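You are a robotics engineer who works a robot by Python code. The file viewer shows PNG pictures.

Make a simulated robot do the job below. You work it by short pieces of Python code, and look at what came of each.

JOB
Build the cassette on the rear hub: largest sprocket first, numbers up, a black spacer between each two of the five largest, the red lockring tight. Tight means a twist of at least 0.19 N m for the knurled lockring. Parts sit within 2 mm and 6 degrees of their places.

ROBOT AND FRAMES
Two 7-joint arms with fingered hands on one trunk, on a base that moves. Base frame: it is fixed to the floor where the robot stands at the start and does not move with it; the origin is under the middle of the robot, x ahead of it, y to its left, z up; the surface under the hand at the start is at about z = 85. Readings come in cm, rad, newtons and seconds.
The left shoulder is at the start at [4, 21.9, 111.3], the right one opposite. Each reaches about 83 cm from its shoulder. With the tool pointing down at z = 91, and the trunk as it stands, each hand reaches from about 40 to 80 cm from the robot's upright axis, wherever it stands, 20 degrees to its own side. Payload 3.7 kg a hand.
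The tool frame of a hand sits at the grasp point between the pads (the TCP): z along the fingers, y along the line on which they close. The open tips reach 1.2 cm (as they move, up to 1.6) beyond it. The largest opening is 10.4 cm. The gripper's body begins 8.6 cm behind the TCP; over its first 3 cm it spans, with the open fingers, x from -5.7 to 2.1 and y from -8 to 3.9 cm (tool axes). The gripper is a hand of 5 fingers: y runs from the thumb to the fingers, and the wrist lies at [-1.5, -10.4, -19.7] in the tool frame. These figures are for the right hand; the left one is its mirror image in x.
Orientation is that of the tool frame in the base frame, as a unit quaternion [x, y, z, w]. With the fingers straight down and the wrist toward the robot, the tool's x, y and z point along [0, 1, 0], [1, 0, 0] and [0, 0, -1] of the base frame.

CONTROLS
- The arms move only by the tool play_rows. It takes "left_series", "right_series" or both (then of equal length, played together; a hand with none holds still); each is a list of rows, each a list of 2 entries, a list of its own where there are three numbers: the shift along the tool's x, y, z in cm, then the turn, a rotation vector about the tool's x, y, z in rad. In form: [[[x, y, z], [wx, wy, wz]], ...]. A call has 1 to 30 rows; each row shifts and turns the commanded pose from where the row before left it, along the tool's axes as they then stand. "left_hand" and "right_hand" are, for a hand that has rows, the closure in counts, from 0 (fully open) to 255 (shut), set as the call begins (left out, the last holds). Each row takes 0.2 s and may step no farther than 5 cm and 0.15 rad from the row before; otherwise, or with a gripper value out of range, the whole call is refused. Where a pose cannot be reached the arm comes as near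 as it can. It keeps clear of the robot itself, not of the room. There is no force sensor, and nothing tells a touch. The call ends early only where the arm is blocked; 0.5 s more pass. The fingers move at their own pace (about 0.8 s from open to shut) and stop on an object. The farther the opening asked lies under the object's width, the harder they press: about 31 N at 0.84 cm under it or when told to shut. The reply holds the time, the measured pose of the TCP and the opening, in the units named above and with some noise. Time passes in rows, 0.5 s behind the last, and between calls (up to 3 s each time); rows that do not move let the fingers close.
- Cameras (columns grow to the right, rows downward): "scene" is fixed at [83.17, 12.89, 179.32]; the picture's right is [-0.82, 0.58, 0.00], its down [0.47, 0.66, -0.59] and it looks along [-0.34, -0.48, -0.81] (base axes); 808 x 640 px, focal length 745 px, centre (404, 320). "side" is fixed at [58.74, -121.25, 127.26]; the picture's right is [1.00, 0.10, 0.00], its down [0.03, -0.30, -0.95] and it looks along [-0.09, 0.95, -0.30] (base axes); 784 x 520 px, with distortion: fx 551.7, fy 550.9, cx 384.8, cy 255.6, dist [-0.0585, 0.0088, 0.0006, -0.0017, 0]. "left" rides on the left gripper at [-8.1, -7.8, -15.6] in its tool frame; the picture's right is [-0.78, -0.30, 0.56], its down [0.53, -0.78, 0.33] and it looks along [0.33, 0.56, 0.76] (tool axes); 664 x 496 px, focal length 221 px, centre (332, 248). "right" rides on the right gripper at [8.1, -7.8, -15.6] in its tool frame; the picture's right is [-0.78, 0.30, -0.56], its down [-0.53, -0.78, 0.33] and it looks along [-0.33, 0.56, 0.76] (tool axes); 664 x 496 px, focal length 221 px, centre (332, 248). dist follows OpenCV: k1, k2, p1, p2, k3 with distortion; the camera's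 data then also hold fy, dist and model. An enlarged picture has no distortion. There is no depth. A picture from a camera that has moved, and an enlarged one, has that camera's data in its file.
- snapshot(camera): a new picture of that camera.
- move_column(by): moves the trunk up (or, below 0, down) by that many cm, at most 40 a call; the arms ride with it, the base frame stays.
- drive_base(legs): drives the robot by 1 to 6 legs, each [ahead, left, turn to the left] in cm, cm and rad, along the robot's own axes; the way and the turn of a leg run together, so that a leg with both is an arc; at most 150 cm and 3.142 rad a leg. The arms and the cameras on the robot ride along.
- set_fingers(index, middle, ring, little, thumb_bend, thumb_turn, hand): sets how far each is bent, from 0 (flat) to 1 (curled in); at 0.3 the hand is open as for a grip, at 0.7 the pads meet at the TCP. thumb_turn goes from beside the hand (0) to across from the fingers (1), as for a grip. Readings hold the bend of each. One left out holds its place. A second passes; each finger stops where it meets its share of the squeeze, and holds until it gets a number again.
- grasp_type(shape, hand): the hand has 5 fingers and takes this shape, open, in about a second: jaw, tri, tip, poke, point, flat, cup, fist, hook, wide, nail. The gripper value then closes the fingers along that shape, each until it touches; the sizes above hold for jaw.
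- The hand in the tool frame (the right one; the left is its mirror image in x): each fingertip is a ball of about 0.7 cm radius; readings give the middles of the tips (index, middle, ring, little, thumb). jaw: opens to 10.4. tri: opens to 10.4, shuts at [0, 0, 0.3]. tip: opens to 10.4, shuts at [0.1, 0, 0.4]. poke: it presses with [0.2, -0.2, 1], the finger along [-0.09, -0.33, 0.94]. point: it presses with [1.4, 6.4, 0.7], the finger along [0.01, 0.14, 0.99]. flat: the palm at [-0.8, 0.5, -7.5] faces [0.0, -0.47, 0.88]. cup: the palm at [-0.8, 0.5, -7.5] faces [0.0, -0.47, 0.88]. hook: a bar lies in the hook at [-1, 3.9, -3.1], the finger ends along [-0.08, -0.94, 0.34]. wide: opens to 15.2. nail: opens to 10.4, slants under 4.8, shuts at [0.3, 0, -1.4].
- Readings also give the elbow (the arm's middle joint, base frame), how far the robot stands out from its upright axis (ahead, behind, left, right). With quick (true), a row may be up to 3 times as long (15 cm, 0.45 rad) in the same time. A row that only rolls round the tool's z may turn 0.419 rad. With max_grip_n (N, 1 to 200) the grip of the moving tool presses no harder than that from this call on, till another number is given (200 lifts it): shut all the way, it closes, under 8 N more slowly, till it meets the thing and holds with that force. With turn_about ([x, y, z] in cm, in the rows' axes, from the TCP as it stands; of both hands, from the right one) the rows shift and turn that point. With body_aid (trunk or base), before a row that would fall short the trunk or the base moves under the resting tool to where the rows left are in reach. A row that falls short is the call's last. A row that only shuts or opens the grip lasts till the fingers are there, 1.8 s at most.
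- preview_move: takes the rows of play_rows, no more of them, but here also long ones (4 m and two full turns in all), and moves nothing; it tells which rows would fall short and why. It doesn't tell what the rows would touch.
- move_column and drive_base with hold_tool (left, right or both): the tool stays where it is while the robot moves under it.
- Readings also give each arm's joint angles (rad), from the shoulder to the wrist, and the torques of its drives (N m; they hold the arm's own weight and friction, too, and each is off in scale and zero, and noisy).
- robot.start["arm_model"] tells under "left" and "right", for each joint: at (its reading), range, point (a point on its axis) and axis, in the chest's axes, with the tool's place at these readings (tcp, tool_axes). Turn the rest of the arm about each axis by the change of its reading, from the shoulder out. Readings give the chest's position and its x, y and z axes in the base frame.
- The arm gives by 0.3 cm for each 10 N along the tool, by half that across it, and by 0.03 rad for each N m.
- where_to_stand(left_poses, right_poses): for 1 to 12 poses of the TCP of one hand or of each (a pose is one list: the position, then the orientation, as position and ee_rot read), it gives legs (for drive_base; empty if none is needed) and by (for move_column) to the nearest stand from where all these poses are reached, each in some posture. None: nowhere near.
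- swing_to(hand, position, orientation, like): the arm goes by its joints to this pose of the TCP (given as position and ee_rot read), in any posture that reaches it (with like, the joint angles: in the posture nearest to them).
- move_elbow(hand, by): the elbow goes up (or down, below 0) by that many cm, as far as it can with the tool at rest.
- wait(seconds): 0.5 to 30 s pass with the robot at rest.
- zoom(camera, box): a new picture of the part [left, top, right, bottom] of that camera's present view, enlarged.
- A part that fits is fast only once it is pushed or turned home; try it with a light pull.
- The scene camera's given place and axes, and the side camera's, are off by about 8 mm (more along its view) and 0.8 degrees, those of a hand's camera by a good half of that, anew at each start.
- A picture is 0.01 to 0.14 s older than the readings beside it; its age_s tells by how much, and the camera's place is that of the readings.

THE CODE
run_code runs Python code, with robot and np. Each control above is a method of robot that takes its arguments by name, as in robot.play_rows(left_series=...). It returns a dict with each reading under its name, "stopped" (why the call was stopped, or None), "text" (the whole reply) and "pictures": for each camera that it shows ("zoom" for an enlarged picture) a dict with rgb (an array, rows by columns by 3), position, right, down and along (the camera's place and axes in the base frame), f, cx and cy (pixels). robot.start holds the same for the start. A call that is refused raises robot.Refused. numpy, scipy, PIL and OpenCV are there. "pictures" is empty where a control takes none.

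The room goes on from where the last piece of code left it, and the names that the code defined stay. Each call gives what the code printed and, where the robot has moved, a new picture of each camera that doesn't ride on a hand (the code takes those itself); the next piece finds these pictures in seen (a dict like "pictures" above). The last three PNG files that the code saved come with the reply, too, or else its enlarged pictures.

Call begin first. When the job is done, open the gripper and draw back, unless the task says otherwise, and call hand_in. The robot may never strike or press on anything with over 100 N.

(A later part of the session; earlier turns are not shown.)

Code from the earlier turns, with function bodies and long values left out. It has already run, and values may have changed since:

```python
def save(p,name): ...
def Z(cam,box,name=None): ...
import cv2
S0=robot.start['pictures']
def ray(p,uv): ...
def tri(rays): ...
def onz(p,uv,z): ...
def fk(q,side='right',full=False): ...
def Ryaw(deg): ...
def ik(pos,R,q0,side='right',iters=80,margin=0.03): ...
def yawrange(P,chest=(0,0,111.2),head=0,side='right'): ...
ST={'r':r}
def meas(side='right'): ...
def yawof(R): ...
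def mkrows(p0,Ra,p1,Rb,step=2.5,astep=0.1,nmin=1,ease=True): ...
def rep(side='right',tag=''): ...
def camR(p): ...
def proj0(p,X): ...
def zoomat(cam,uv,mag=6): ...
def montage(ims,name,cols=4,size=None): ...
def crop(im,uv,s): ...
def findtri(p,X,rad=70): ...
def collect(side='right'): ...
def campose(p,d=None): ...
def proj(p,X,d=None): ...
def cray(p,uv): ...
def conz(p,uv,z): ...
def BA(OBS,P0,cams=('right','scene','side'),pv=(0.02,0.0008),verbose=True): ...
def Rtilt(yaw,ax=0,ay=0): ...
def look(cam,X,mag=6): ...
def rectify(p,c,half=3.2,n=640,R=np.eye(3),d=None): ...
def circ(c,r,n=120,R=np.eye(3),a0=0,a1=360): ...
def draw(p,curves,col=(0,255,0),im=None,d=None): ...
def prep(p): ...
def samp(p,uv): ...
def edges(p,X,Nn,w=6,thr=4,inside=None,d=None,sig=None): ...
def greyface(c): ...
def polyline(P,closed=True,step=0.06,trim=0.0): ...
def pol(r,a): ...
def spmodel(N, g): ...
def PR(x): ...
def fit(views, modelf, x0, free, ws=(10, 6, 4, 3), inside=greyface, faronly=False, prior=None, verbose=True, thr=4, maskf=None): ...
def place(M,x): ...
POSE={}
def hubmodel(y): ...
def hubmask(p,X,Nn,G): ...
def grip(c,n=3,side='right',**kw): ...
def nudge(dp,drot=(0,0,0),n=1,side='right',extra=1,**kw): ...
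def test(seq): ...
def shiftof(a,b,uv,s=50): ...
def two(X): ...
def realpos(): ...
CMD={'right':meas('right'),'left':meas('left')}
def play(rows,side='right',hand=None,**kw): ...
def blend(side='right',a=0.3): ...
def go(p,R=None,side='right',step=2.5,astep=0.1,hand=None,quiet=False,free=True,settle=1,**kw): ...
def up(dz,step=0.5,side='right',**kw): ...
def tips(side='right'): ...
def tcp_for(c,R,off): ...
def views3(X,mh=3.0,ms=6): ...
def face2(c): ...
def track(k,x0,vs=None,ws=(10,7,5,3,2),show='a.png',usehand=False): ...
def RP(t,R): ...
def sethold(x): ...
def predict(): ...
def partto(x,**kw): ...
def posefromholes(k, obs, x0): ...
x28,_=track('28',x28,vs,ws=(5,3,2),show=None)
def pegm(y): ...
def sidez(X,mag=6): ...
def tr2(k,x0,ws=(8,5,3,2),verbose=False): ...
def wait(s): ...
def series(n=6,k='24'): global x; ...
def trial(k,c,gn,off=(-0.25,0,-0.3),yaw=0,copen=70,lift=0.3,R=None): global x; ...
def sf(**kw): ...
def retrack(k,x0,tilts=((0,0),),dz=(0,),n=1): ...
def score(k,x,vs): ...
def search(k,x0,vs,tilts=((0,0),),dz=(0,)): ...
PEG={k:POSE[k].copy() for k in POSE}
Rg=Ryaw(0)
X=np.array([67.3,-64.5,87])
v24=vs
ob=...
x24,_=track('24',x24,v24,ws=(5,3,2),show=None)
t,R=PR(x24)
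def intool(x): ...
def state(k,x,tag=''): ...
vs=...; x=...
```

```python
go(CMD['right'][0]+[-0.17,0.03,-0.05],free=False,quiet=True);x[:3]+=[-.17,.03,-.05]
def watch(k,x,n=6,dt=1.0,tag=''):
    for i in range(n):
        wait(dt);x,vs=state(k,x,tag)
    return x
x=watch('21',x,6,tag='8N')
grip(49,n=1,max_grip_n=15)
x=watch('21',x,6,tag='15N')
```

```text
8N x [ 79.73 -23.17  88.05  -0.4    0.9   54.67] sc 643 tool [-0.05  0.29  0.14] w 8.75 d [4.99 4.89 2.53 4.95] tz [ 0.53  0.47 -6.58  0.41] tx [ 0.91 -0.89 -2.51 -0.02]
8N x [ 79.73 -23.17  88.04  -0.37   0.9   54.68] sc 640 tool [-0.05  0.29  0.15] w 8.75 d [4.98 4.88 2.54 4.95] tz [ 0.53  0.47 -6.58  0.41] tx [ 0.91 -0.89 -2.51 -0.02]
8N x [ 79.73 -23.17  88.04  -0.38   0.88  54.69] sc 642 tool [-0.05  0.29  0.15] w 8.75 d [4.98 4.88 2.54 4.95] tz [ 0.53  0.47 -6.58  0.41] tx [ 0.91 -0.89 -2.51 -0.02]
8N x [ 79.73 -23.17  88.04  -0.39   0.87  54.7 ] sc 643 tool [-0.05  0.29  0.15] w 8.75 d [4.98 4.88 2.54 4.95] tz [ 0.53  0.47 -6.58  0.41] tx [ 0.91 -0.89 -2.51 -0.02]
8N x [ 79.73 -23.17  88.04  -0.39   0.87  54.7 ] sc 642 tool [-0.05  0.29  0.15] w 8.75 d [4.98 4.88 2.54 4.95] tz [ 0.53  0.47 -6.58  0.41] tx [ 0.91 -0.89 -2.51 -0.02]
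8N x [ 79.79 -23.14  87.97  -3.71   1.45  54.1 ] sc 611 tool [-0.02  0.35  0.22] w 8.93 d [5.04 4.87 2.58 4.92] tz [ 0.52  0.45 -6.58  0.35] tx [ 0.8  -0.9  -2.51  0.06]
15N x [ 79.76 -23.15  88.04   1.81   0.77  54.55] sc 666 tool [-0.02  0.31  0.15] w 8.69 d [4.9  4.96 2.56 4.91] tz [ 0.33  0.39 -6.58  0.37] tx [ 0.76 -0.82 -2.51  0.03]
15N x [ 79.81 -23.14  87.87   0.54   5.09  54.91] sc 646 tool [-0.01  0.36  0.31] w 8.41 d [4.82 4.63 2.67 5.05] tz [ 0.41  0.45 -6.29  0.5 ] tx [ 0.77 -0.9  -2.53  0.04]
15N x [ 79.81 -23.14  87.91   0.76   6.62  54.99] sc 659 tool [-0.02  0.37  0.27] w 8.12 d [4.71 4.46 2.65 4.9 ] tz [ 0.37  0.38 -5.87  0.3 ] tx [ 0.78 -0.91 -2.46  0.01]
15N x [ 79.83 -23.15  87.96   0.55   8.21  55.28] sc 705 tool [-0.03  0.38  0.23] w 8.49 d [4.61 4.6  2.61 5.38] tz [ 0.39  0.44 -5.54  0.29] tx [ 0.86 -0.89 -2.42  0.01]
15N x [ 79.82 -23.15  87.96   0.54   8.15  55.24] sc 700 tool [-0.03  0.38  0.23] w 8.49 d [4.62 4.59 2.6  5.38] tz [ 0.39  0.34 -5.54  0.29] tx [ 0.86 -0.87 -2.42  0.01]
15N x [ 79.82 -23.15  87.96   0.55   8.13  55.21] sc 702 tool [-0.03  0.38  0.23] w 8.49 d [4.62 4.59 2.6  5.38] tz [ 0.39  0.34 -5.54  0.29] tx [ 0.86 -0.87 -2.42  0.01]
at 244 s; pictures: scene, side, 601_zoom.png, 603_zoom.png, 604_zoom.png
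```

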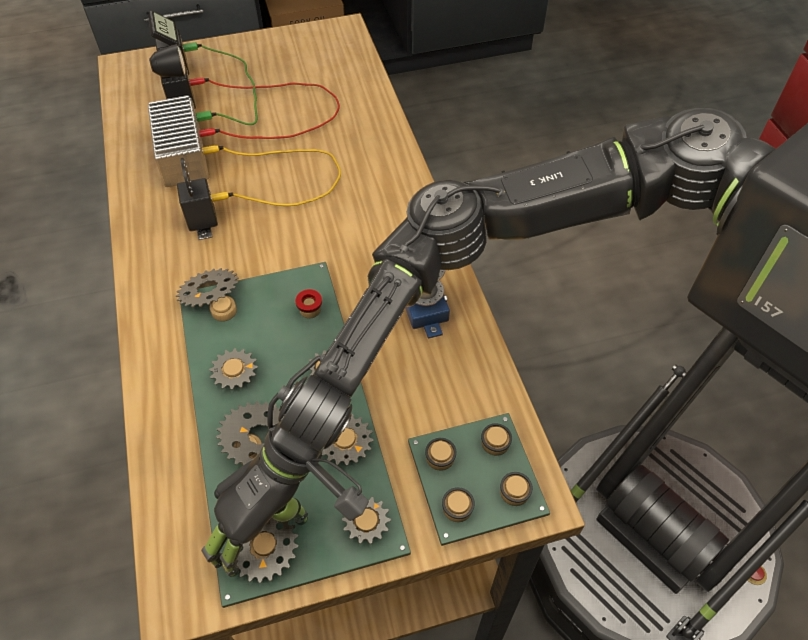

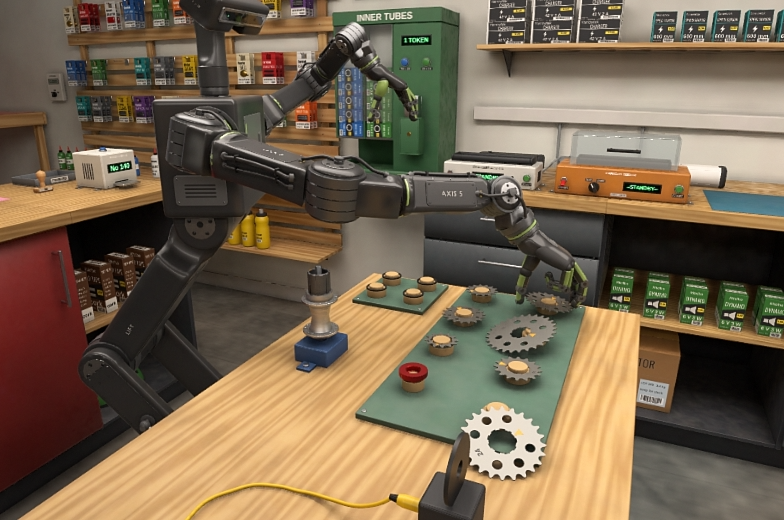

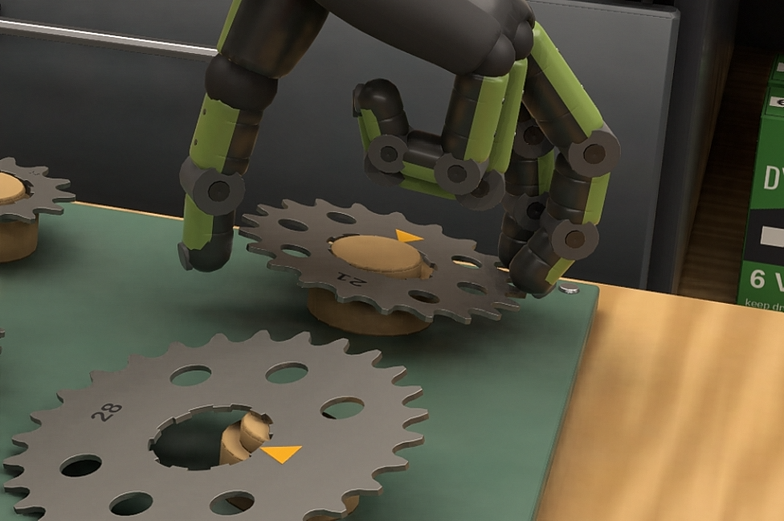

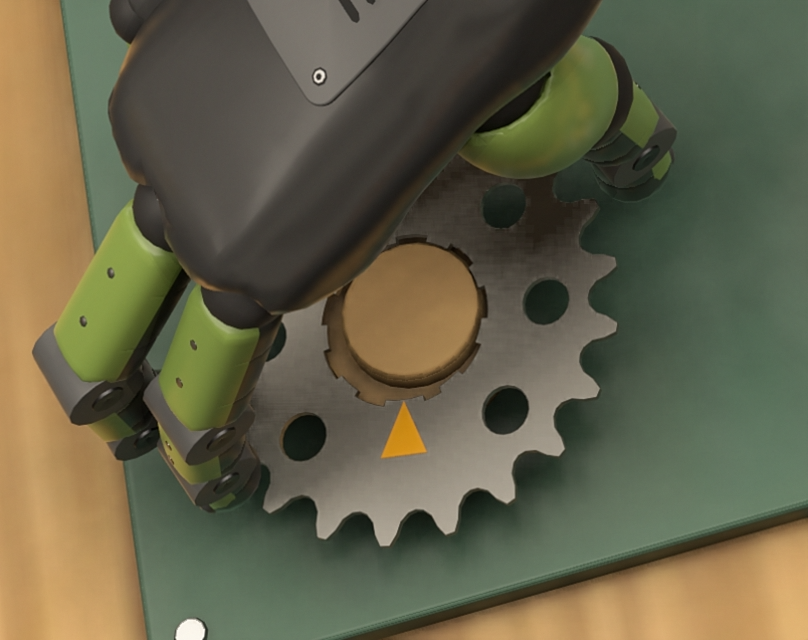

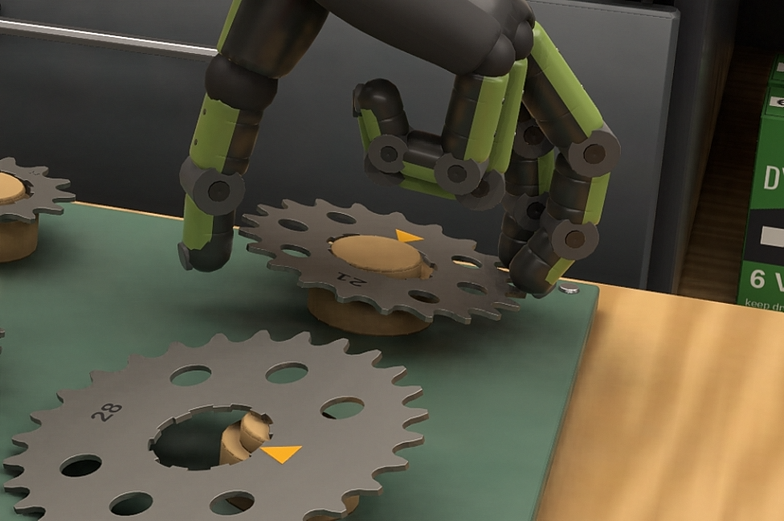

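```python
grip(10,n=3,max_grip_n=200)
x,vs=state('21',np.r_[x[:2],87.73,0,0,x[5]],'open')
Rg=Ryaw(0);go(tcp_for(np.r_[PEG['21'][:3]],Rg,(-0.1,0,-0.2)),Rg,step=0.4)
def sf(quiet=True,**kw):
    ST['r']=robot.set_fingers(hand='right',**kw);r=ST['r']
    if not quiet:print('   sf',kw,r['right_width'],r['right_fingertips'],r['right_bend'],r['stopped'])
sf(index=0.32,middle=0.32,ring=0.95,little=0.95,thumb_bend=0.32,thumb_turn=1.0,quiet=False)
for b in [0.35,0.365,0.38,0.39]:
    sf(index=b,middle=b,thumb_bend=b);x,vs=state('21',x,b)
montage([v['rgb'] for v in vs],'a.png',2)
```

```text
open x [ 79.75 -23.15  87.72   0.22   0.01  55.03] sc 609 tool [-0.03  0.31  0.46] w 9.53 d [5.46 5.51 2.58 6.01] tz [ 0.25  0.46 -5.54  0.21] tx [ 0.83 -0.9  -2.42  0.05]
go right [ 79.615 -23.091  87.532] yaw 0.0 err [ 0.01 -0.05  0.17] [ 0.    0.16 -0.32] q [ 1.34  0.59 -1.42  0.96  1.04 -0.92  0.61]
   sf {'index': 0.32, 'middle': 0.32, 'ring': 0.95, 'little': 0.95, 'thumb_bend': 0.32, 'thumb_turn': 1.0} 9.86 [[0.63, 5.61, 0.3], [-1.05, 5.58, 0.3], [-2.43, -1.41, -5.42], [-3.55, -1.28, -5.89], [0.05, -5.7, 0.21]] [0.33, 0.32, 0.95, 0.95, 0.34, 0.98] None
0.35 x [ 79.66 -23.15  87.72   0.24   0.02  55.12] sc 595 tool [-0.05  0.04 -0.14] w 9.13 d [5.39 5.29 2.79 5.36] tz [ 0.4   0.39 -5.42  0.25] tx [ 0.69 -1.13 -2.43 -0.04]
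0.365 x [ 79.59 -23.16  87.72   0.23   0.01  55.16] sc 591 tool [-0.06 -0.02 -0.14] w 8.95 d [5.24 5.35 2.75 5.19] tz [ 0.44  0.39 -5.42  0.31] tx [ 0.56 -1.13 -2.43 -0.04]
0.38 x [ 79.51 -23.14  87.8    2.45  -0.07  55.11] sc 618 tool [-0.03 -0.11 -0.22] w 8.39 d [4.96 5.13 2.73 4.92] tz [ 0.47  0.47 -5.42  0.25] tx [ 0.58 -1.05 -2.43 -0.03]
0.39 x [ 79.42 -23.2   87.79  -1.65  -1.36  55.18] sc 561 tool [-0.09 -0.2  -0.21] w 8.33 d [5.06 4.9  2.63 4.83] tz [ 0.45  0.52 -5.42  0.25] tx [ 0.65 -1.18 -2.43 -0.03]
at 255 s; pictures: scene, side, a.png
```

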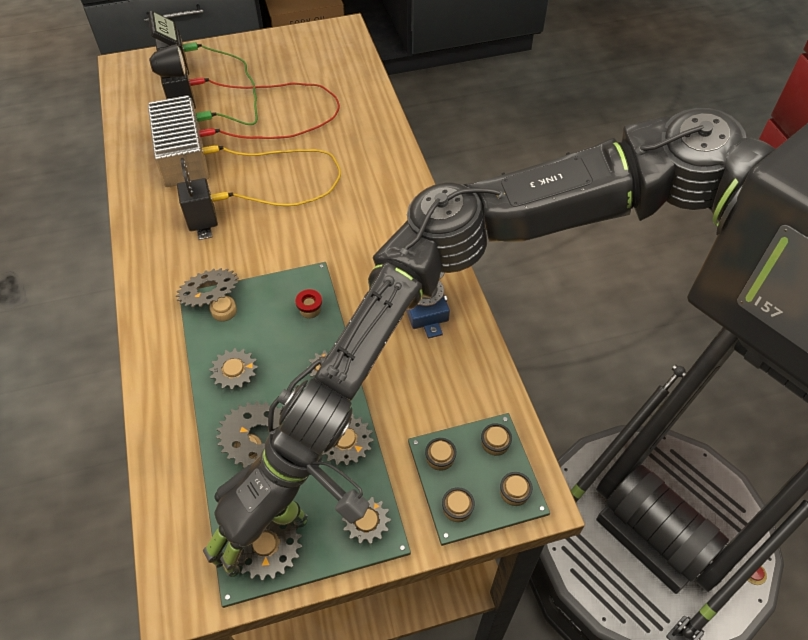

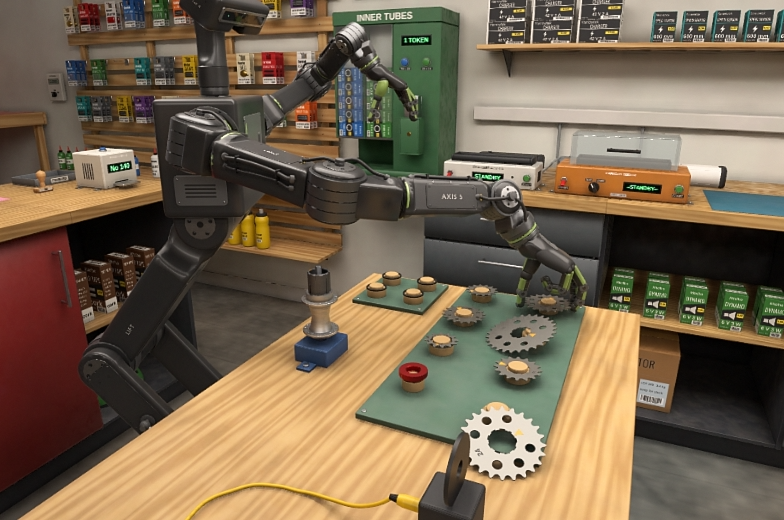

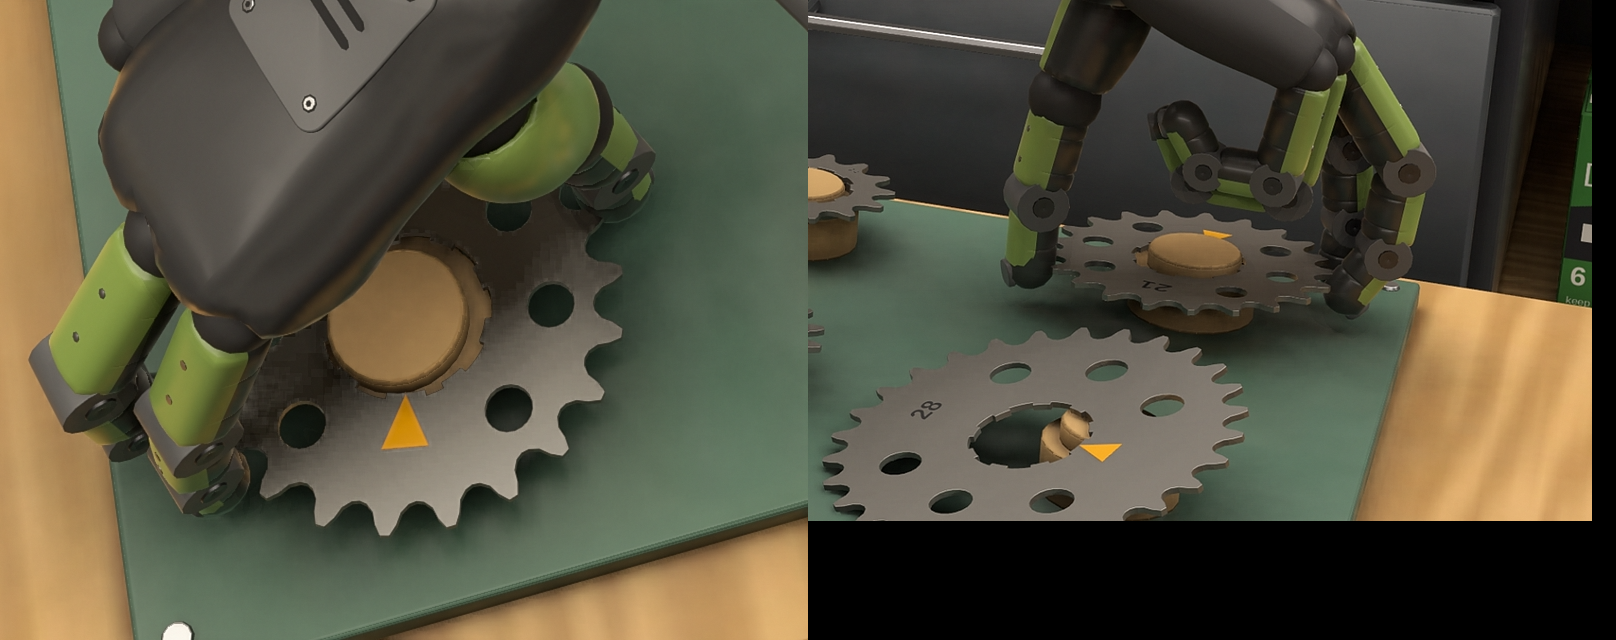

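```python
go(CMD['right'][0]+[0.2,0,0.25],free=False,quiet=True,step=0.15);x[:3]+=[.1,0,.25]
x=watch('21',x,8,1.5,tag='sf')
```

```text
sf x [ 79.74 -23.17  87.95  -4.88  -1.27  54.76] sc 383 tool [-0.06 -0.08 -0.11] w 8.33 d [4.93 4.72 2.72 4.95] tz [ 0.45  0.54 -5.42  0.25] tx [ 0.65 -1.19 -2.43 -0.03]
sf x [ 79.74 -23.18  87.96  -6.72  -1.82  54.91] sc 608 tool [-0.08 -0.08 -0.13] w 8.33 d [4.93 4.71 2.7  4.95] tz [ 0.45  0.54 -5.42  0.25] tx [ 0.65 -1.19 -2.43 -0.03]
sf x [ 79.74 -23.18  87.96  -6.72  -1.82  54.93] sc 607 tool [-0.08 -0.08 -0.13] w 8.33 d [4.93 4.71 2.7  4.95] tz [ 0.45  0.54 -5.42  0.25] tx [ 0.65 -1.19 -2.43 -0.03]
sf x [ 79.74 -23.18  87.96  -6.74  -1.83  54.93] sc 605 tool [-0.08 -0.08 -0.13] w 8.33 d [4.93 4.71 2.7  4.95] tz [ 0.45  0.54 -5.42  0.25] tx [ 0.65 -1.19 -2.43 -0.03]
sf x [ 79.74 -23.18  87.96  -6.77  -1.82  54.92] sc 615 tool [-0.08 -0.08 -0.13] w 8.33 d [4.93 4.71 2.7  4.95] tz [ 0.45  0.54 -5.42  0.25] tx [ 0.65 -1.19 -2.43 -0.03]
sf x [ 79.74 -23.18  87.96  -6.79  -1.83  54.92] sc 612 tool [-0.08 -0.08 -0.13] w 8.33 d [4.93 4.71 2.7  4.95] tz [ 0.45  0.54 -5.42  0.25] tx [ 0.65 -1.19 -2.43 -0.03]
sf x [ 79.74 -23.18  87.96  -6.79  -1.83  54.94] sc 610 tool [-0.08 -0.08 -0.13] w 8.33 d [4.93 4.71 2.7  4.95] tz [ 0.45  0.54 -5.42  0.25] tx [ 0.65 -1.19 -2.43 -0.03]
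sf x [ 79.74 -23.18  87.97  -6.8   -1.83  54.93] sc 612 tool [-0.08 -0.08 -0.13] w 8.33 d [4.93 4.71 2.7  4.95] tz [ 0.45  0.54 -5.42  0.25] tx [ 0.65 -1.19 -2.43 -0.03]
at 269 s; pictures: scene, side, 645_zoom.png, 647_zoom.png, 648_zoom.png
```

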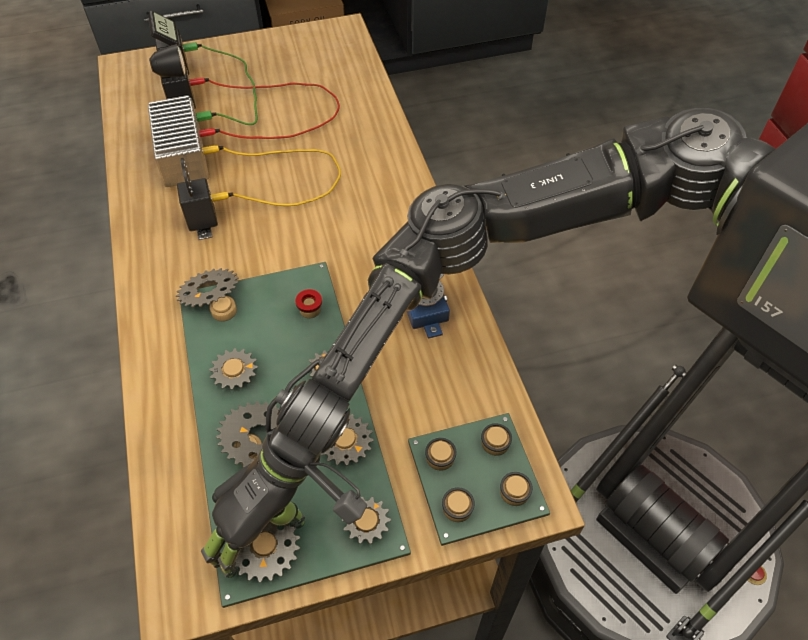

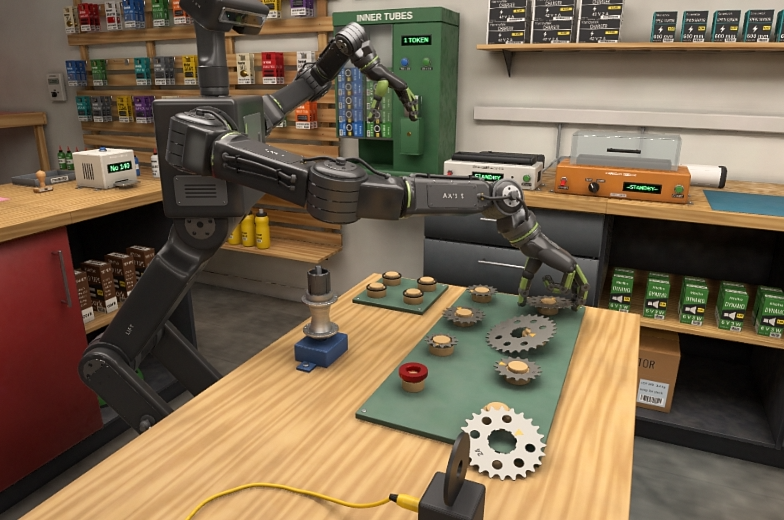

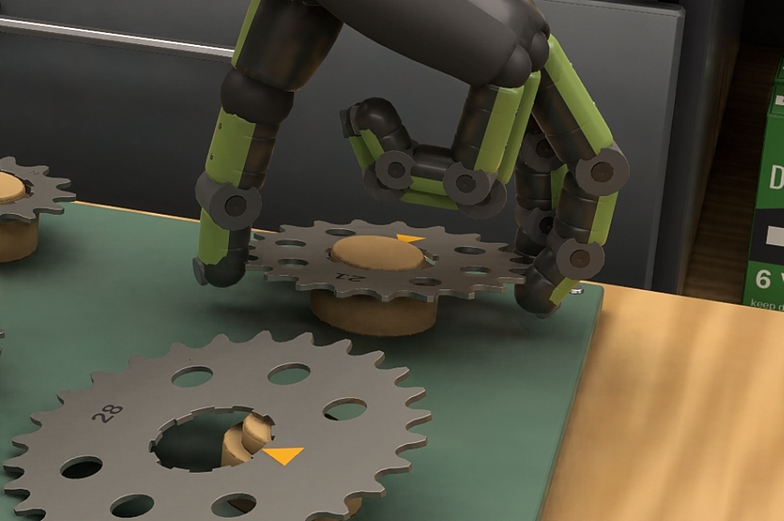

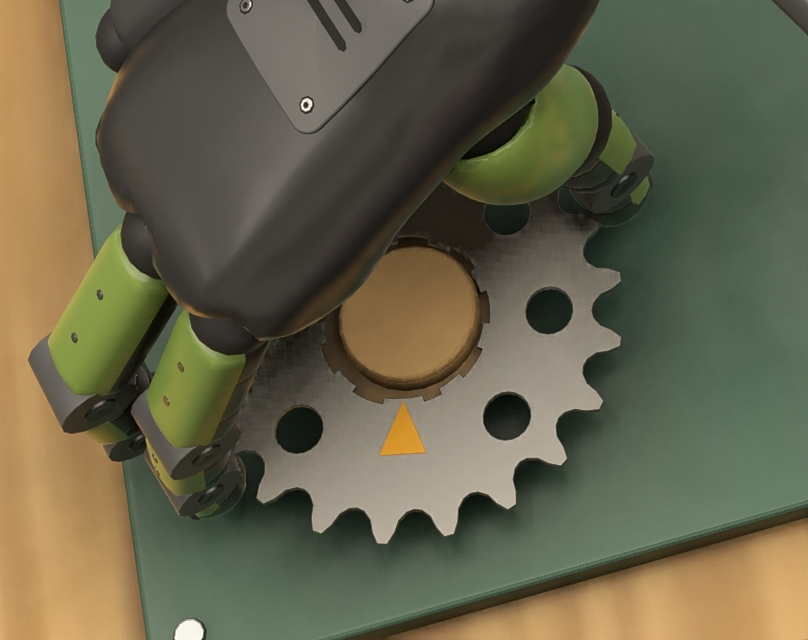

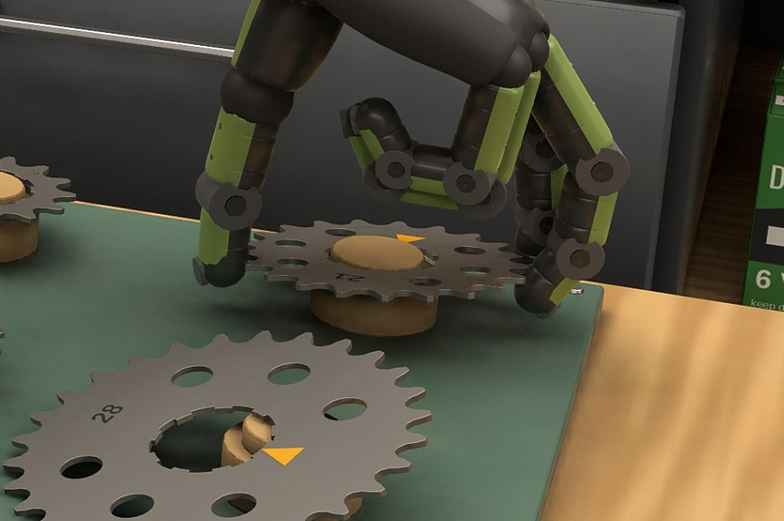

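```python
up(-0.25,free=False,quiet=True)
sf(index=0.31,middle=0.2,thumb_bend=0.31)
up(4,step=1,quiet=True)
sf(ring=0.33,little=0.15,middle=0.15)
x,vs=state('21',np.r_[x[:2],87.73,0,0,x[5]],'open')
go(tcp_for(np.r_[PEG['21'][:3]],Rg,(-0.55,0,-0.35))+[0,0,3.5],Rg,quiet=True)
up(-3.5,step=0.8)
for b in [0.355,0.37,0.38,0.39]:
    sf(index=b,ring=b+0.028,thumb_bend=b+0.005);x,vs=state('21',x,b)
up(0.28,step=0.15,free=False,quiet=True);x[2]+=0.25
x=watch('21',x,4,1.5,tag='sf')
x,vs=state('21',x);montage([v['rgb'] for v in vs],'a.png',2)
```

```text
open x [ 79.41 -23.21  87.72   0.21   0.01  54.44] sc 761 tool [-0.1  -0.43  3.84] w 10.13 d [6.28 8.82 2.79 5.37] tz [ 0.32 -0.29 -1.79  0.16] tx [ 0.59 -1.04 -2.67  0.02]
go right [ 79.64  -22.67   87.402] yaw 0.0 err [0.05 0.16 0.12] [ 0.26 -0.32  0.28] q [ 1.34  0.59 -1.43  0.97  1.04 -0.9   0.63]
0.355 x [ 79.41 -23.21  87.72   0.22  -0.    54.43] sc 510 tool [-0.59 -0.25 -0.28] w 9.05 d [5.7  8.6  5.62 4.99] tz [ 0.42 -0.29  0.01  0.28] tx [ 0.62 -1.04 -2.66  0.05]
0.37 x [ 79.5  -23.22  87.72   0.21   0.03  54.42] sc 532 tool [-0.59 -0.16 -0.28] w 8.61 d [5.3  8.51 5.4  4.97] tz [ 0.47 -0.29 -0.02  0.33] tx [ 0.61 -1.04 -2.69  0.02]
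0.38 x [ 79.53 -23.25  87.72   0.21  -0.02  55.69] sc 532 tool [-0.63 -0.12 -0.28] w 8.32 d [5.16 8.47 5.25 4.82] tz [ 0.45 -0.29 -0.02  0.33] tx [ 0.52 -1.04 -2.77 -0.02]
0.39 x [ 79.49 -23.33  87.73   0.25  -0.22  56.07] sc 509 tool [-0.71 -0.17 -0.29] w 8.28 d [5.08 8.52 5.06 4.94] tz [ 0.42 -0.29  0.03  0.34] tx [ 0.68 -1.04 -2.76 -0.17]
sf x [ 79.58 -23.37  87.93   0.53  -0.47  55.58] sc 564 tool [-0.75 -0.08 -0.21] w 8.29 d [4.96 8.42 4.96 4.98] tz [ 0.42 -0.29  0.03  0.38] tx [ 0.55 -1.04 -2.76 -0.12]
sf x [ 79.58 -23.37  87.93   0.6   -0.47  55.56] sc 567 tool [-0.75 -0.07 -0.21] w 8.29 d [4.96 8.42 4.96 4.99] tz [ 0.42 -0.29  0.03  0.38] tx [ 0.55 -1.04 -2.76 -0.12]
sf x [ 79.59 -23.37  87.93   0.65  -0.47  55.57] sc 571 tool [-0.75 -0.07 -0.21] w 8.29 d [4.96 8.42 4.96 4.99] tz [ 0.42 -0.29  0.03  0.38] tx [ 0.55 -1.04 -2.76 -0.12]
sf x [ 79.59 -23.37  87.93   0.69  -0.48  55.56] sc 561 tool [-0.75 -0.07 -0.21] w 8.29 d [4.96 8.42 4.96 4.99] tz [ 0.42 -0.29  0.03  0.38] tx [ 0.55 -1.04 -2.76 -0.12]
 x [ 79.59 -23.37  87.93   0.7   -0.48  55.57] sc 566 tool [-0.75 -0.07 -0.21] w 8.29 d [4.96 8.42 4.96 4.99] tz [ 0.42 -0.29  0.03  0.38] tx [ 0.55 -1.04 -2.76 -0.12]
at 286 s; pictures: scene, side, a.png
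```

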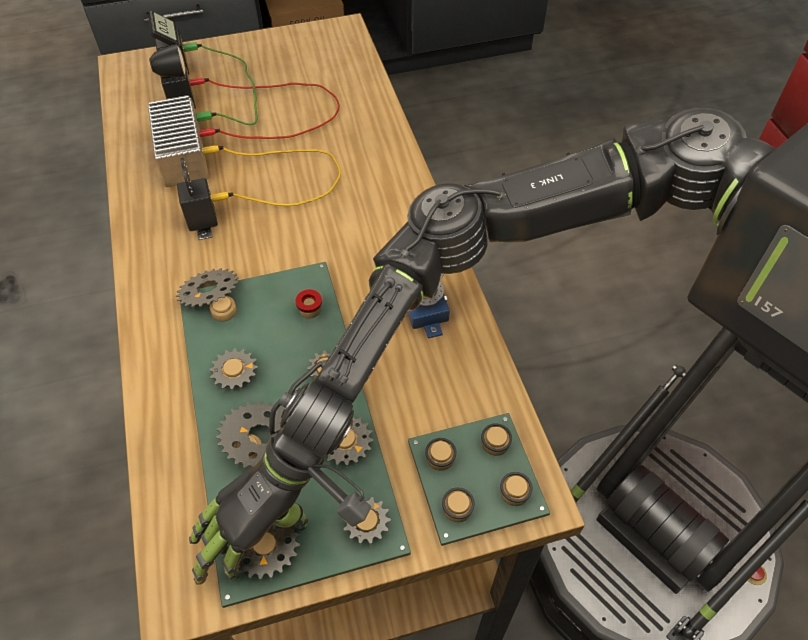

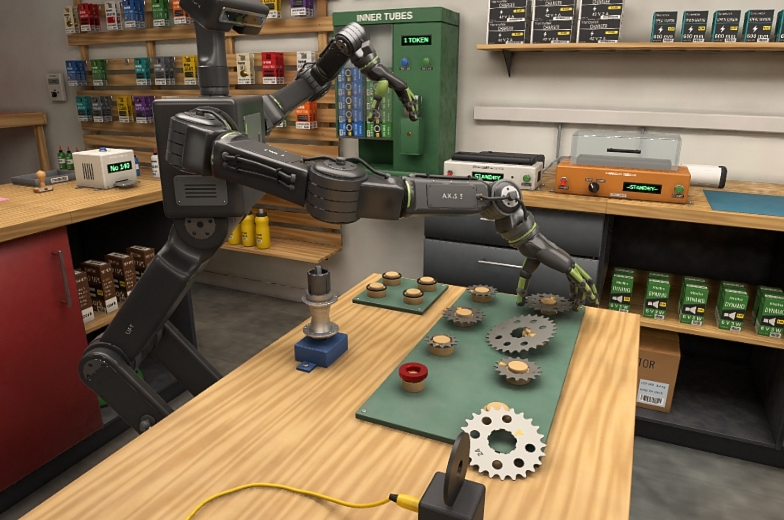

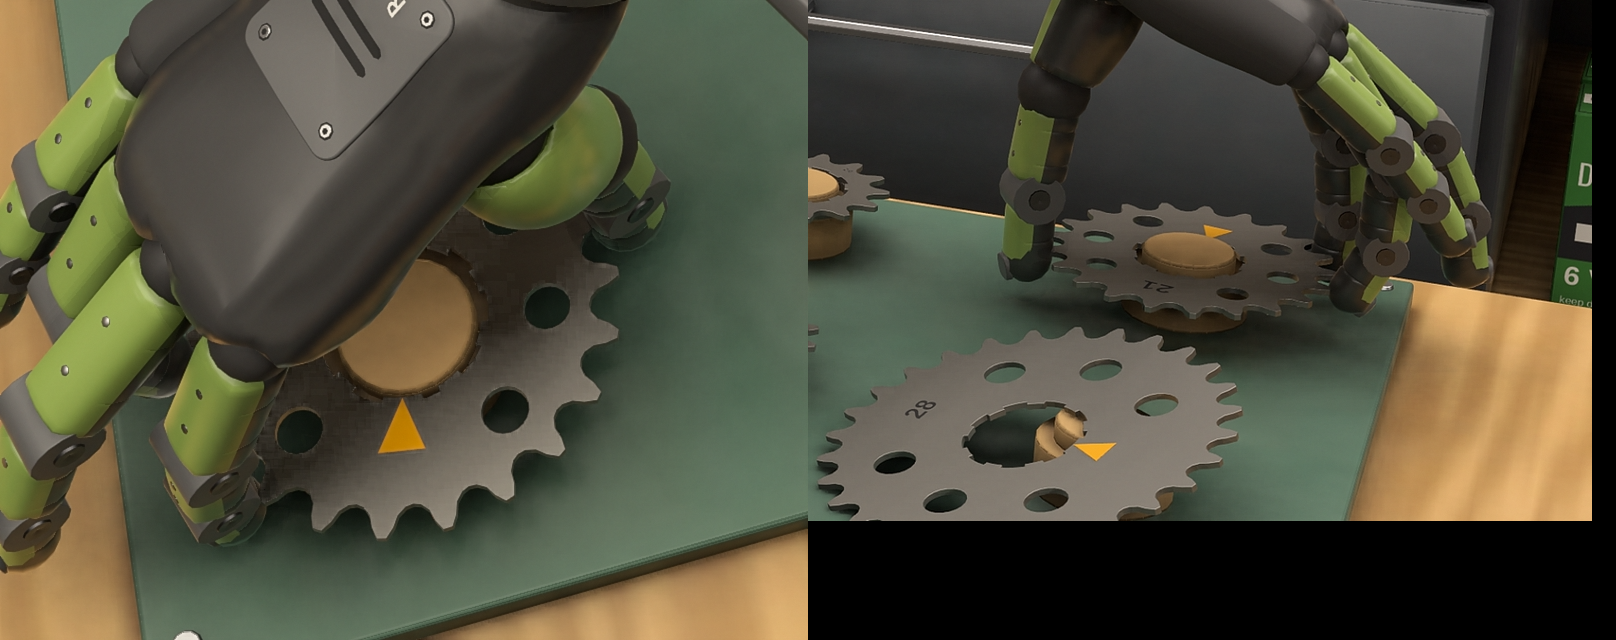

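```python
sethold(x)
a0=x[5]
for da in [0,15,30]:
    partto(np.r_[PEG['21'][:2],87.93,0,0,a0+da],step=0.3,astep=0.07,quiet=True)
    x,vs=state('21',predict(),da);sethold(x)
partto(np.r_[PEG['21'][:2],87.74,0,0,a0+30],step=0.2,quiet=True)
x,vs=state('21',predict(),'down')
sf(index=0.31,ring=0.33,thumb_bend=0.31)
x,vs=state('21',x,'open');POSE['21']=x
montage([v['rgb'] for v in vs],'a.png',2)
```

```text
in hand [-0.751 -0.071 -0.213] normal [-0.012 -0.007 -1.   ]
0 x [ 79.56 -23.3   87.94   0.4    0.15  55.53] sc 561 tool [-0.87 -0.13 -0.22] w 8.28 d [5.04 8.47 4.97 4.95] tz [ 0.42 -0.29  0.03  0.38] tx [ 0.55 -1.04 -2.76 -0.12]
   in hand [-0.865 -0.13  -0.218] normal [-0.02  -0.004 -1.   ]
15 x [ 79.53 -23.1   87.95   0.23  -0.12  70.44] sc 538 tool [-0.76 -0.19 -0.24] w 8.28 d [5.07 8.53 5.06 4.87] tz [ 0.42 -0.29  0.03  0.38] tx [ 0.55 -1.04 -2.76 -0.12]
   in hand [-0.76  -0.188 -0.24 ] normal [-0.023 -0.007 -1.   ]
30 x [ 79.59 -23.13  87.88  -0.03  -0.15  85.6 ] sc 467 tool [-0.69 -0.18 -0.19] w 8.28 d [5.05 8.53 5.08 4.87] tz [ 0.42 -0.29  0.03  0.38] tx [ 0.55 -1.04 -2.76 -0.12]
   in hand [-0.689 -0.181 -0.191] normal [-0.021 -0.009 -1.   ]
down x [ 79.62 -23.15  87.77   0.14  -0.11  85.57] sc 471 tool [-0.66 -0.16 -0.22] w 8.28 d [5.02 8.51 5.07 4.89] tz [ 0.42 -0.29  0.03  0.38] tx [ 0.55 -1.04 -2.76 -0.12]
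open x [ 79.5  -23.32  87.72   0.16  -0.05  86.78] sc 469 tool [-0.74 -0.35 -0.17] w 10.53 d [6.61 8.69 6.27 5.71] tz [ 0.24 -0.29  0.01  0.08] tx [ 0.72 -1.04 -2.81 -0.09]
at 292 s; pictures: scene, side, a.png
```

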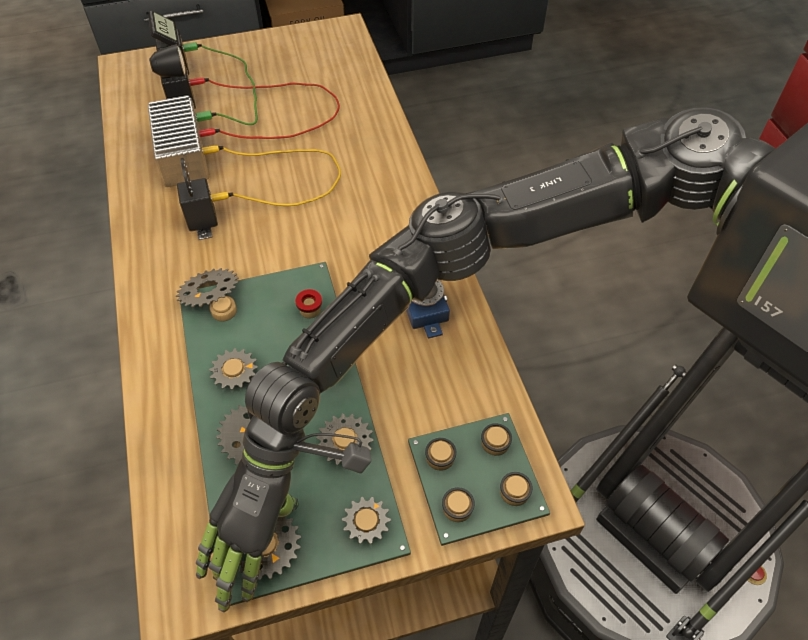

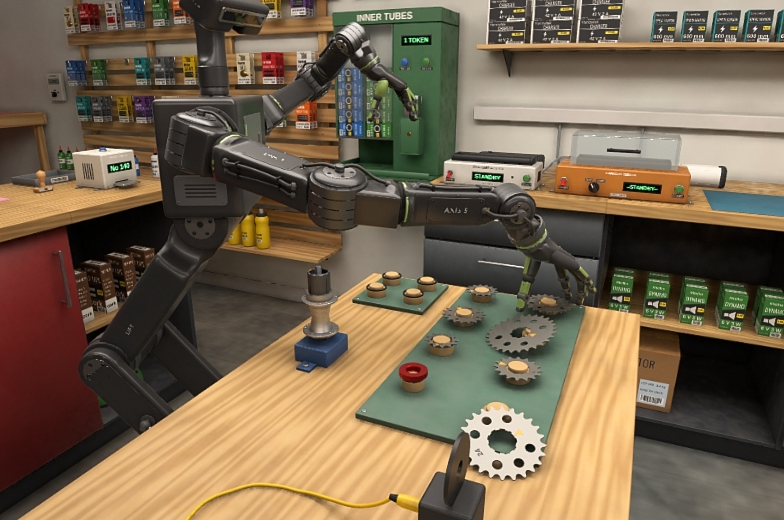

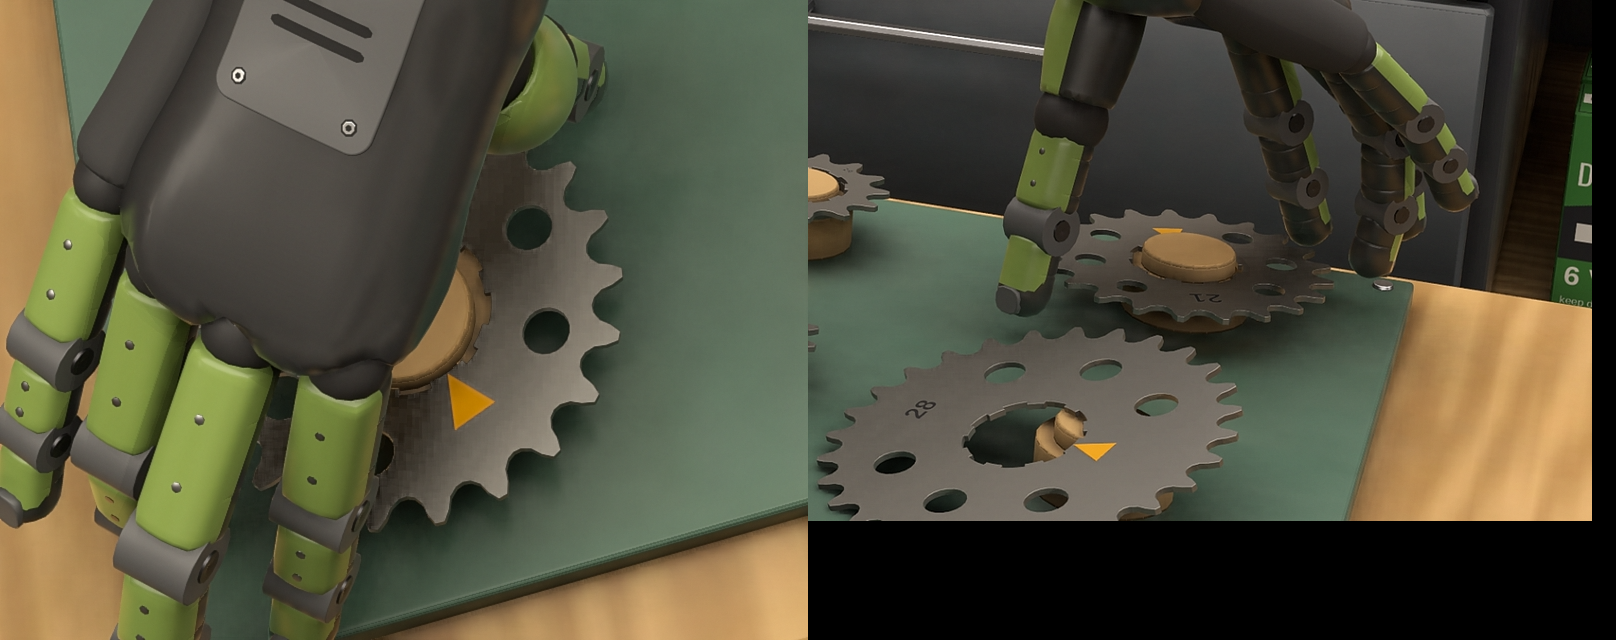

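```python
up(7,step=1.5,quiet=True)
go([66,-30,100],Ryaw(-20),quiet=True)
sc=dict(S0['scene'],cam='scene')
MATC=np.array([conz(sc,uv,86.03) for uv in[(179.5,293.5),(325.5,262.3),(410.3,552),(222.8,605.5)]]);print(MATC)
BT=np.array([0.1,0.2,0.25,0.3,0.35,0.4,0.45,0.5,0.55,0.6])
TIP={'index':np.array([[0.99,8.63,-1.29],[0.82,7.26,-0.39],[.72,6.57,-.01],[0.6,5.88,0.3],[0.6,5.33,0.39],[0.58,4.66,0.44],[0.59,3.98,0.43],[0.6,3.35,0.45],[.6,2.7,.45],[.6,2.03,.45]]),
'middle':np.array([[-1.14,9.16,-.73],[-1.11,7.57,.13],[-1.12,6.8,.3],[-1.08,5.9,.43],[-1.1,5.33,.36],[-1.1,4.62,.39],[-1.1,4,.42],[-1.1,3.35,.4],[-1.1,2.7,.4],[-1.1,2.03,.4]]),
'ring':np.array([[-3.0,8.7,-1.3],[-2.96,7.34,-.49],[-2.85,6.66,-.2],[-2.72,5.97,.01],[-2.7,5.3,.02],[-2.7,4.7,.01],[-2.75,4.03,.01],[-2.72,3.4,0],[-2.72,2.75,0],[-2.72,2.1,0]]),
'thumb':np.array([[.1,-7.56,-.61],[.1,-6.7,-.23],[.08,-6.32,-.03],[.03,-5.93,.17],[.03,-5.31,.3],[0,-4.66,.31],[0,-4.05,.33],[0,-3.45,.3],[0,-2.8,.33],[0,-2.15,.35]])}
def tipat(f,b): return np.array([np.interp(b,BT,TIP[f][:,i]) for i in range(3)])
def bendfor(f,c,d):
    bs=np.linspace(0.1,0.6,501);D=np.array([np.linalg.norm(tipat(f,b)[:2]-np.array(c[:2])) for b in bs]);return float(bs[np.argmin(np.abs(D-d))])
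def RPitch(k): return 1.27/2/np.sin(np.pi/int(k))
def grasp_pose(x,yaw,off,pitch=0,roll=0):
    t,R=PR(np.r_[x[:5],0]);Rt=R@Rtilt(yaw,pitch,roll);return t-Rt@np.array(off,float),Rt
def matdist(P):
    return cv2.pointPolygonTest(MATC[:,:2].astype(np.float32),(float(P[0]),float(P[1])),True)
def clearance(P,r=0.75):
    d=-matdist(P)
    cm=P[2]-86.03-r if d<=0 else (np.hypot(d,max(P[2]-86.03,0))-r)
    return min(cm,P[2]-85.05-r)
def evalgrasp(k,x,yaw,off,pitch=0,roll=0):
    p,R=grasp_pose(x,yaw,off,pitch,roll);out=[]
    for f in['index','ring','thumb']:
        cl=[]
        for dd in(0.7,1.5):
            b=bendfor(f,off,RPitch(k)+dd);cl.append(clearance(p+R@tipat(f,b)))
        b=bendfor(f,off,RPitch(k)+.7);t,Rs=PR(x)
        out.append('%s b%.3f depth %.2f clr %.2f %.2f'%(f,b,-(p+R@tipat(f,b)-t)@Rs[:,2]-0.09,*cl))
    print(k,yaw,out)
for yaw in[-30,-15,0,10,20,30,45]: evalgrasp('24',x24,yaw,(-0.75,0.2,-0.4))
for yaw in[-78,-68,-58]: evalgrasp('28',x28,yaw,(-0.75,0.5,-0.65),2)
```

```text
[[ 70.966 -67.173  86.03 ]
 [ 48.629 -59.333  86.03 ]
 [ 64.988 -12.409  86.03 ]
 [ 87.336 -20.177  86.03 ]]
24 -30 ['index b0.326 depth 0.66 clr 0.04 0.20', 'ring b0.342 depth 0.33 clr -0.59 -0.66', 'thumb b0.350 depth 0.61 clr 0.61 0.95']
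24 -15 ['index b0.326 depth 0.66 clr 0.02 0.75', 'ring b0.342 depth 0.33 clr -0.23 -0.23', 'thumb b0.350 depth 0.61 clr 0.18 0.46']
24 0 ['index b0.326 depth 0.66 clr 0.02 0.63', 'ring b0.342 depth 0.33 clr 0.20 0.28', 'thumb b0.350 depth 0.61 clr -0.20 0.16']
24 10 ['index b0.326 depth 0.66 clr 0.31 0.68', 'ring b0.342 depth 0.33 clr 0.24 0.64', 'thumb b0.350 depth 0.61 clr 0.37 0.53']
24 20 ['index b0.326 depth 0.66 clr 0.58 0.98', 'ring b0.342 depth 0.33 clr 0.20 0.88', 'thumb b0.350 depth 0.61 clr 0.05 0.17']
24 30 ['index b0.326 depth 0.66 clr 0.82 1.26', 'ring b0.342 depth 0.33 clr 0.24 0.74', 'thumb b0.350 depth 0.61 clr -0.25 -0.17']
24 45 ['index b0.326 depth 0.66 clr 1.10 1.59', 'ring b0.342 depth 0.33 clr 0.63 0.90', 'thumb b0.350 depth 0.61 clr -0.66 -0.64']
28 -78 ['index b0.241 depth 0.70 clr 0.77 1.22', 'ring b0.260 depth 0.61 clr -0.16 0.08', 'thumb b0.309 depth 0.53 clr 0.72 1.13']
28 -68 ['index b0.241 depth 0.70 clr 1.07 1.56', 'ring b0.260 depth 0.61 clr 0.14 0.43', 'thumb b0.309 depth 0.53 clr 0.40 0.78']
28 -58 ['index b0.241 depth 0.70 clr 1.35 1.88', 'ring b0.260 depth 0.61 clr 0.46 0.79', 'thumb b0.309 depth 0.53 clr 0.09 0.42']
at 296 s; pictures: scene, side
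```

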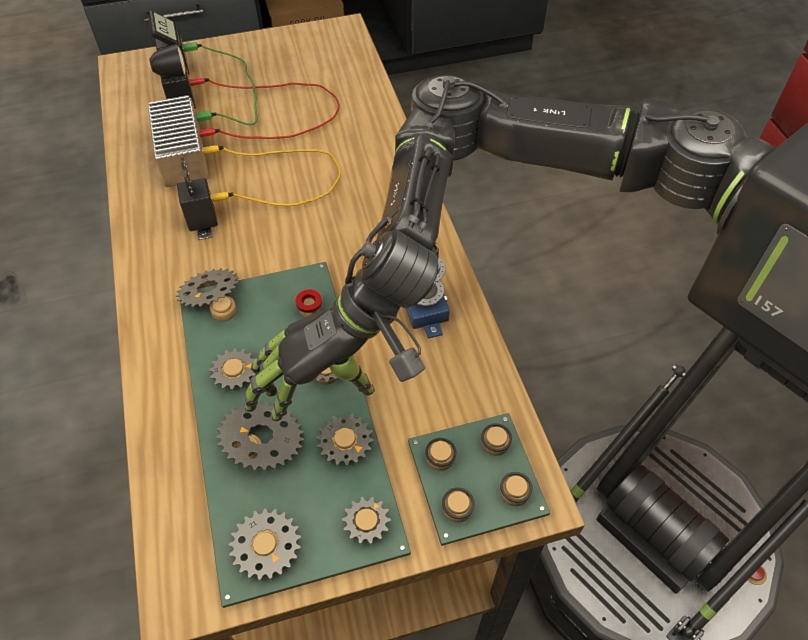

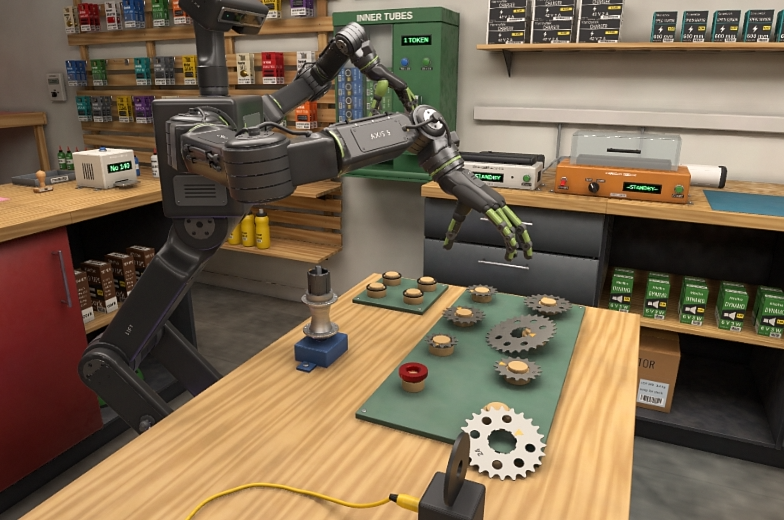

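```python
def setd(k,off,dd,extra={},quiet=True):
    Rr=RPitch(k) if k.isdigit() else RADS[k]
    b={f:bendfor(f,off,Rr+dd) for f in['index','ring','thumb']}
    sf(index=b['index'],ring=b['ring'],thumb_bend=b['thumb'],**extra)
    return b
x,vs=state('28',x28,'28 now');x28=x
OFF28=(-0.75,0.5,-0.65)
p,R=grasp_pose(x28,-64,OFF28,2)
print(setd('28',OFF28,1.6,dict(middle=0.08,little=0.1,thumb_turn=1.0)));tips()
go(p-R[:,2]*6,R);print(ST['r']['right_elbow'])
go(p-R[:,2]*1.5,R,step=1.0);print(ST['r']['right_elbow'])
go(p,R,step=0.4);print(ST['r']['right_elbow']);tips()
x,vs=state('28',x28,'pre')
montage([v['rgb'] for v in vs]+[look('right',x[:3],2.5)['rgb']],'a.png',2)
```

```text
28 now x [ 72.66 -36.87  87.88   3.44 -16.28 -48.95] sc 1087 tool [-4.17  8.58 12.09] w 9.89 d [ 5.6   3.14  3.28 14.96] tz [ 0.45 -0.29 -0.04  0.26] tx [ 0.57 -1.04 -2.72  0.03]
{'index': 0.176, 'ring': 0.194, 'thumb': 0.197}
   w 12.98 tips [[0.82, 7.53, -0.61], [-1.12, 9.53, -0.84], [-2.88, 7.52, -0.6], [-4.93, 7.08, -3.08], [0.13, -6.81, -0.14]] tq [12.59, 0.54, 6.31, -0.11, -0.74, 0.29, 0.04]
go right [ 71.668 -36.581  93.205] yaw -64.0 err [-0.01 -0.07 -0.12] [0.28 0.16 0.15] q [ 1.35  0.96 -1.41  1.51  0.72 -1.45  1.91]
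[35.69, -45.63, 112.96]
go right [ 72.86  -36.173  88.886] yaw -64.0 err [-0.1   0.08 -0.11] [0.28 0.16 0.15] q [ 1.27  0.9  -1.42  1.41  0.67 -1.37  1.94]
[36.75, -44.56, 110.75]
go right [ 73.258 -36.037  87.446] yaw -64.0 err [ 0.13  0.09 -0.01] [0.28 0.16 0.15] q [ 1.25  0.87 -1.42  1.37  0.66 -1.34  1.95]
[37.13, -43.71, 110.15]
   w 12.88 tips [[0.83, 7.49, -0.5], [-1.12, 9.53, -0.84], [-2.88, 7.52, -0.6], [-4.93, 7.08, -3.08], [0.13, -6.81, -0.14]] tq [14.41, 2.14, 5.57, 0.53, -0.88, -0.01, -0.02]
pre x [ 72.66 -36.87  87.88   3.37 -16.26 -48.97] sc 601 tool [-0.8   0.5  -0.66] w 12.88 d [7.17 9.03 7.32 7.37] tz [-0.5  -0.84 -0.6  -0.14] tx [ 0.83 -1.12 -2.88  0.13]
at 303 s; pictures: scene, side, a.png
```

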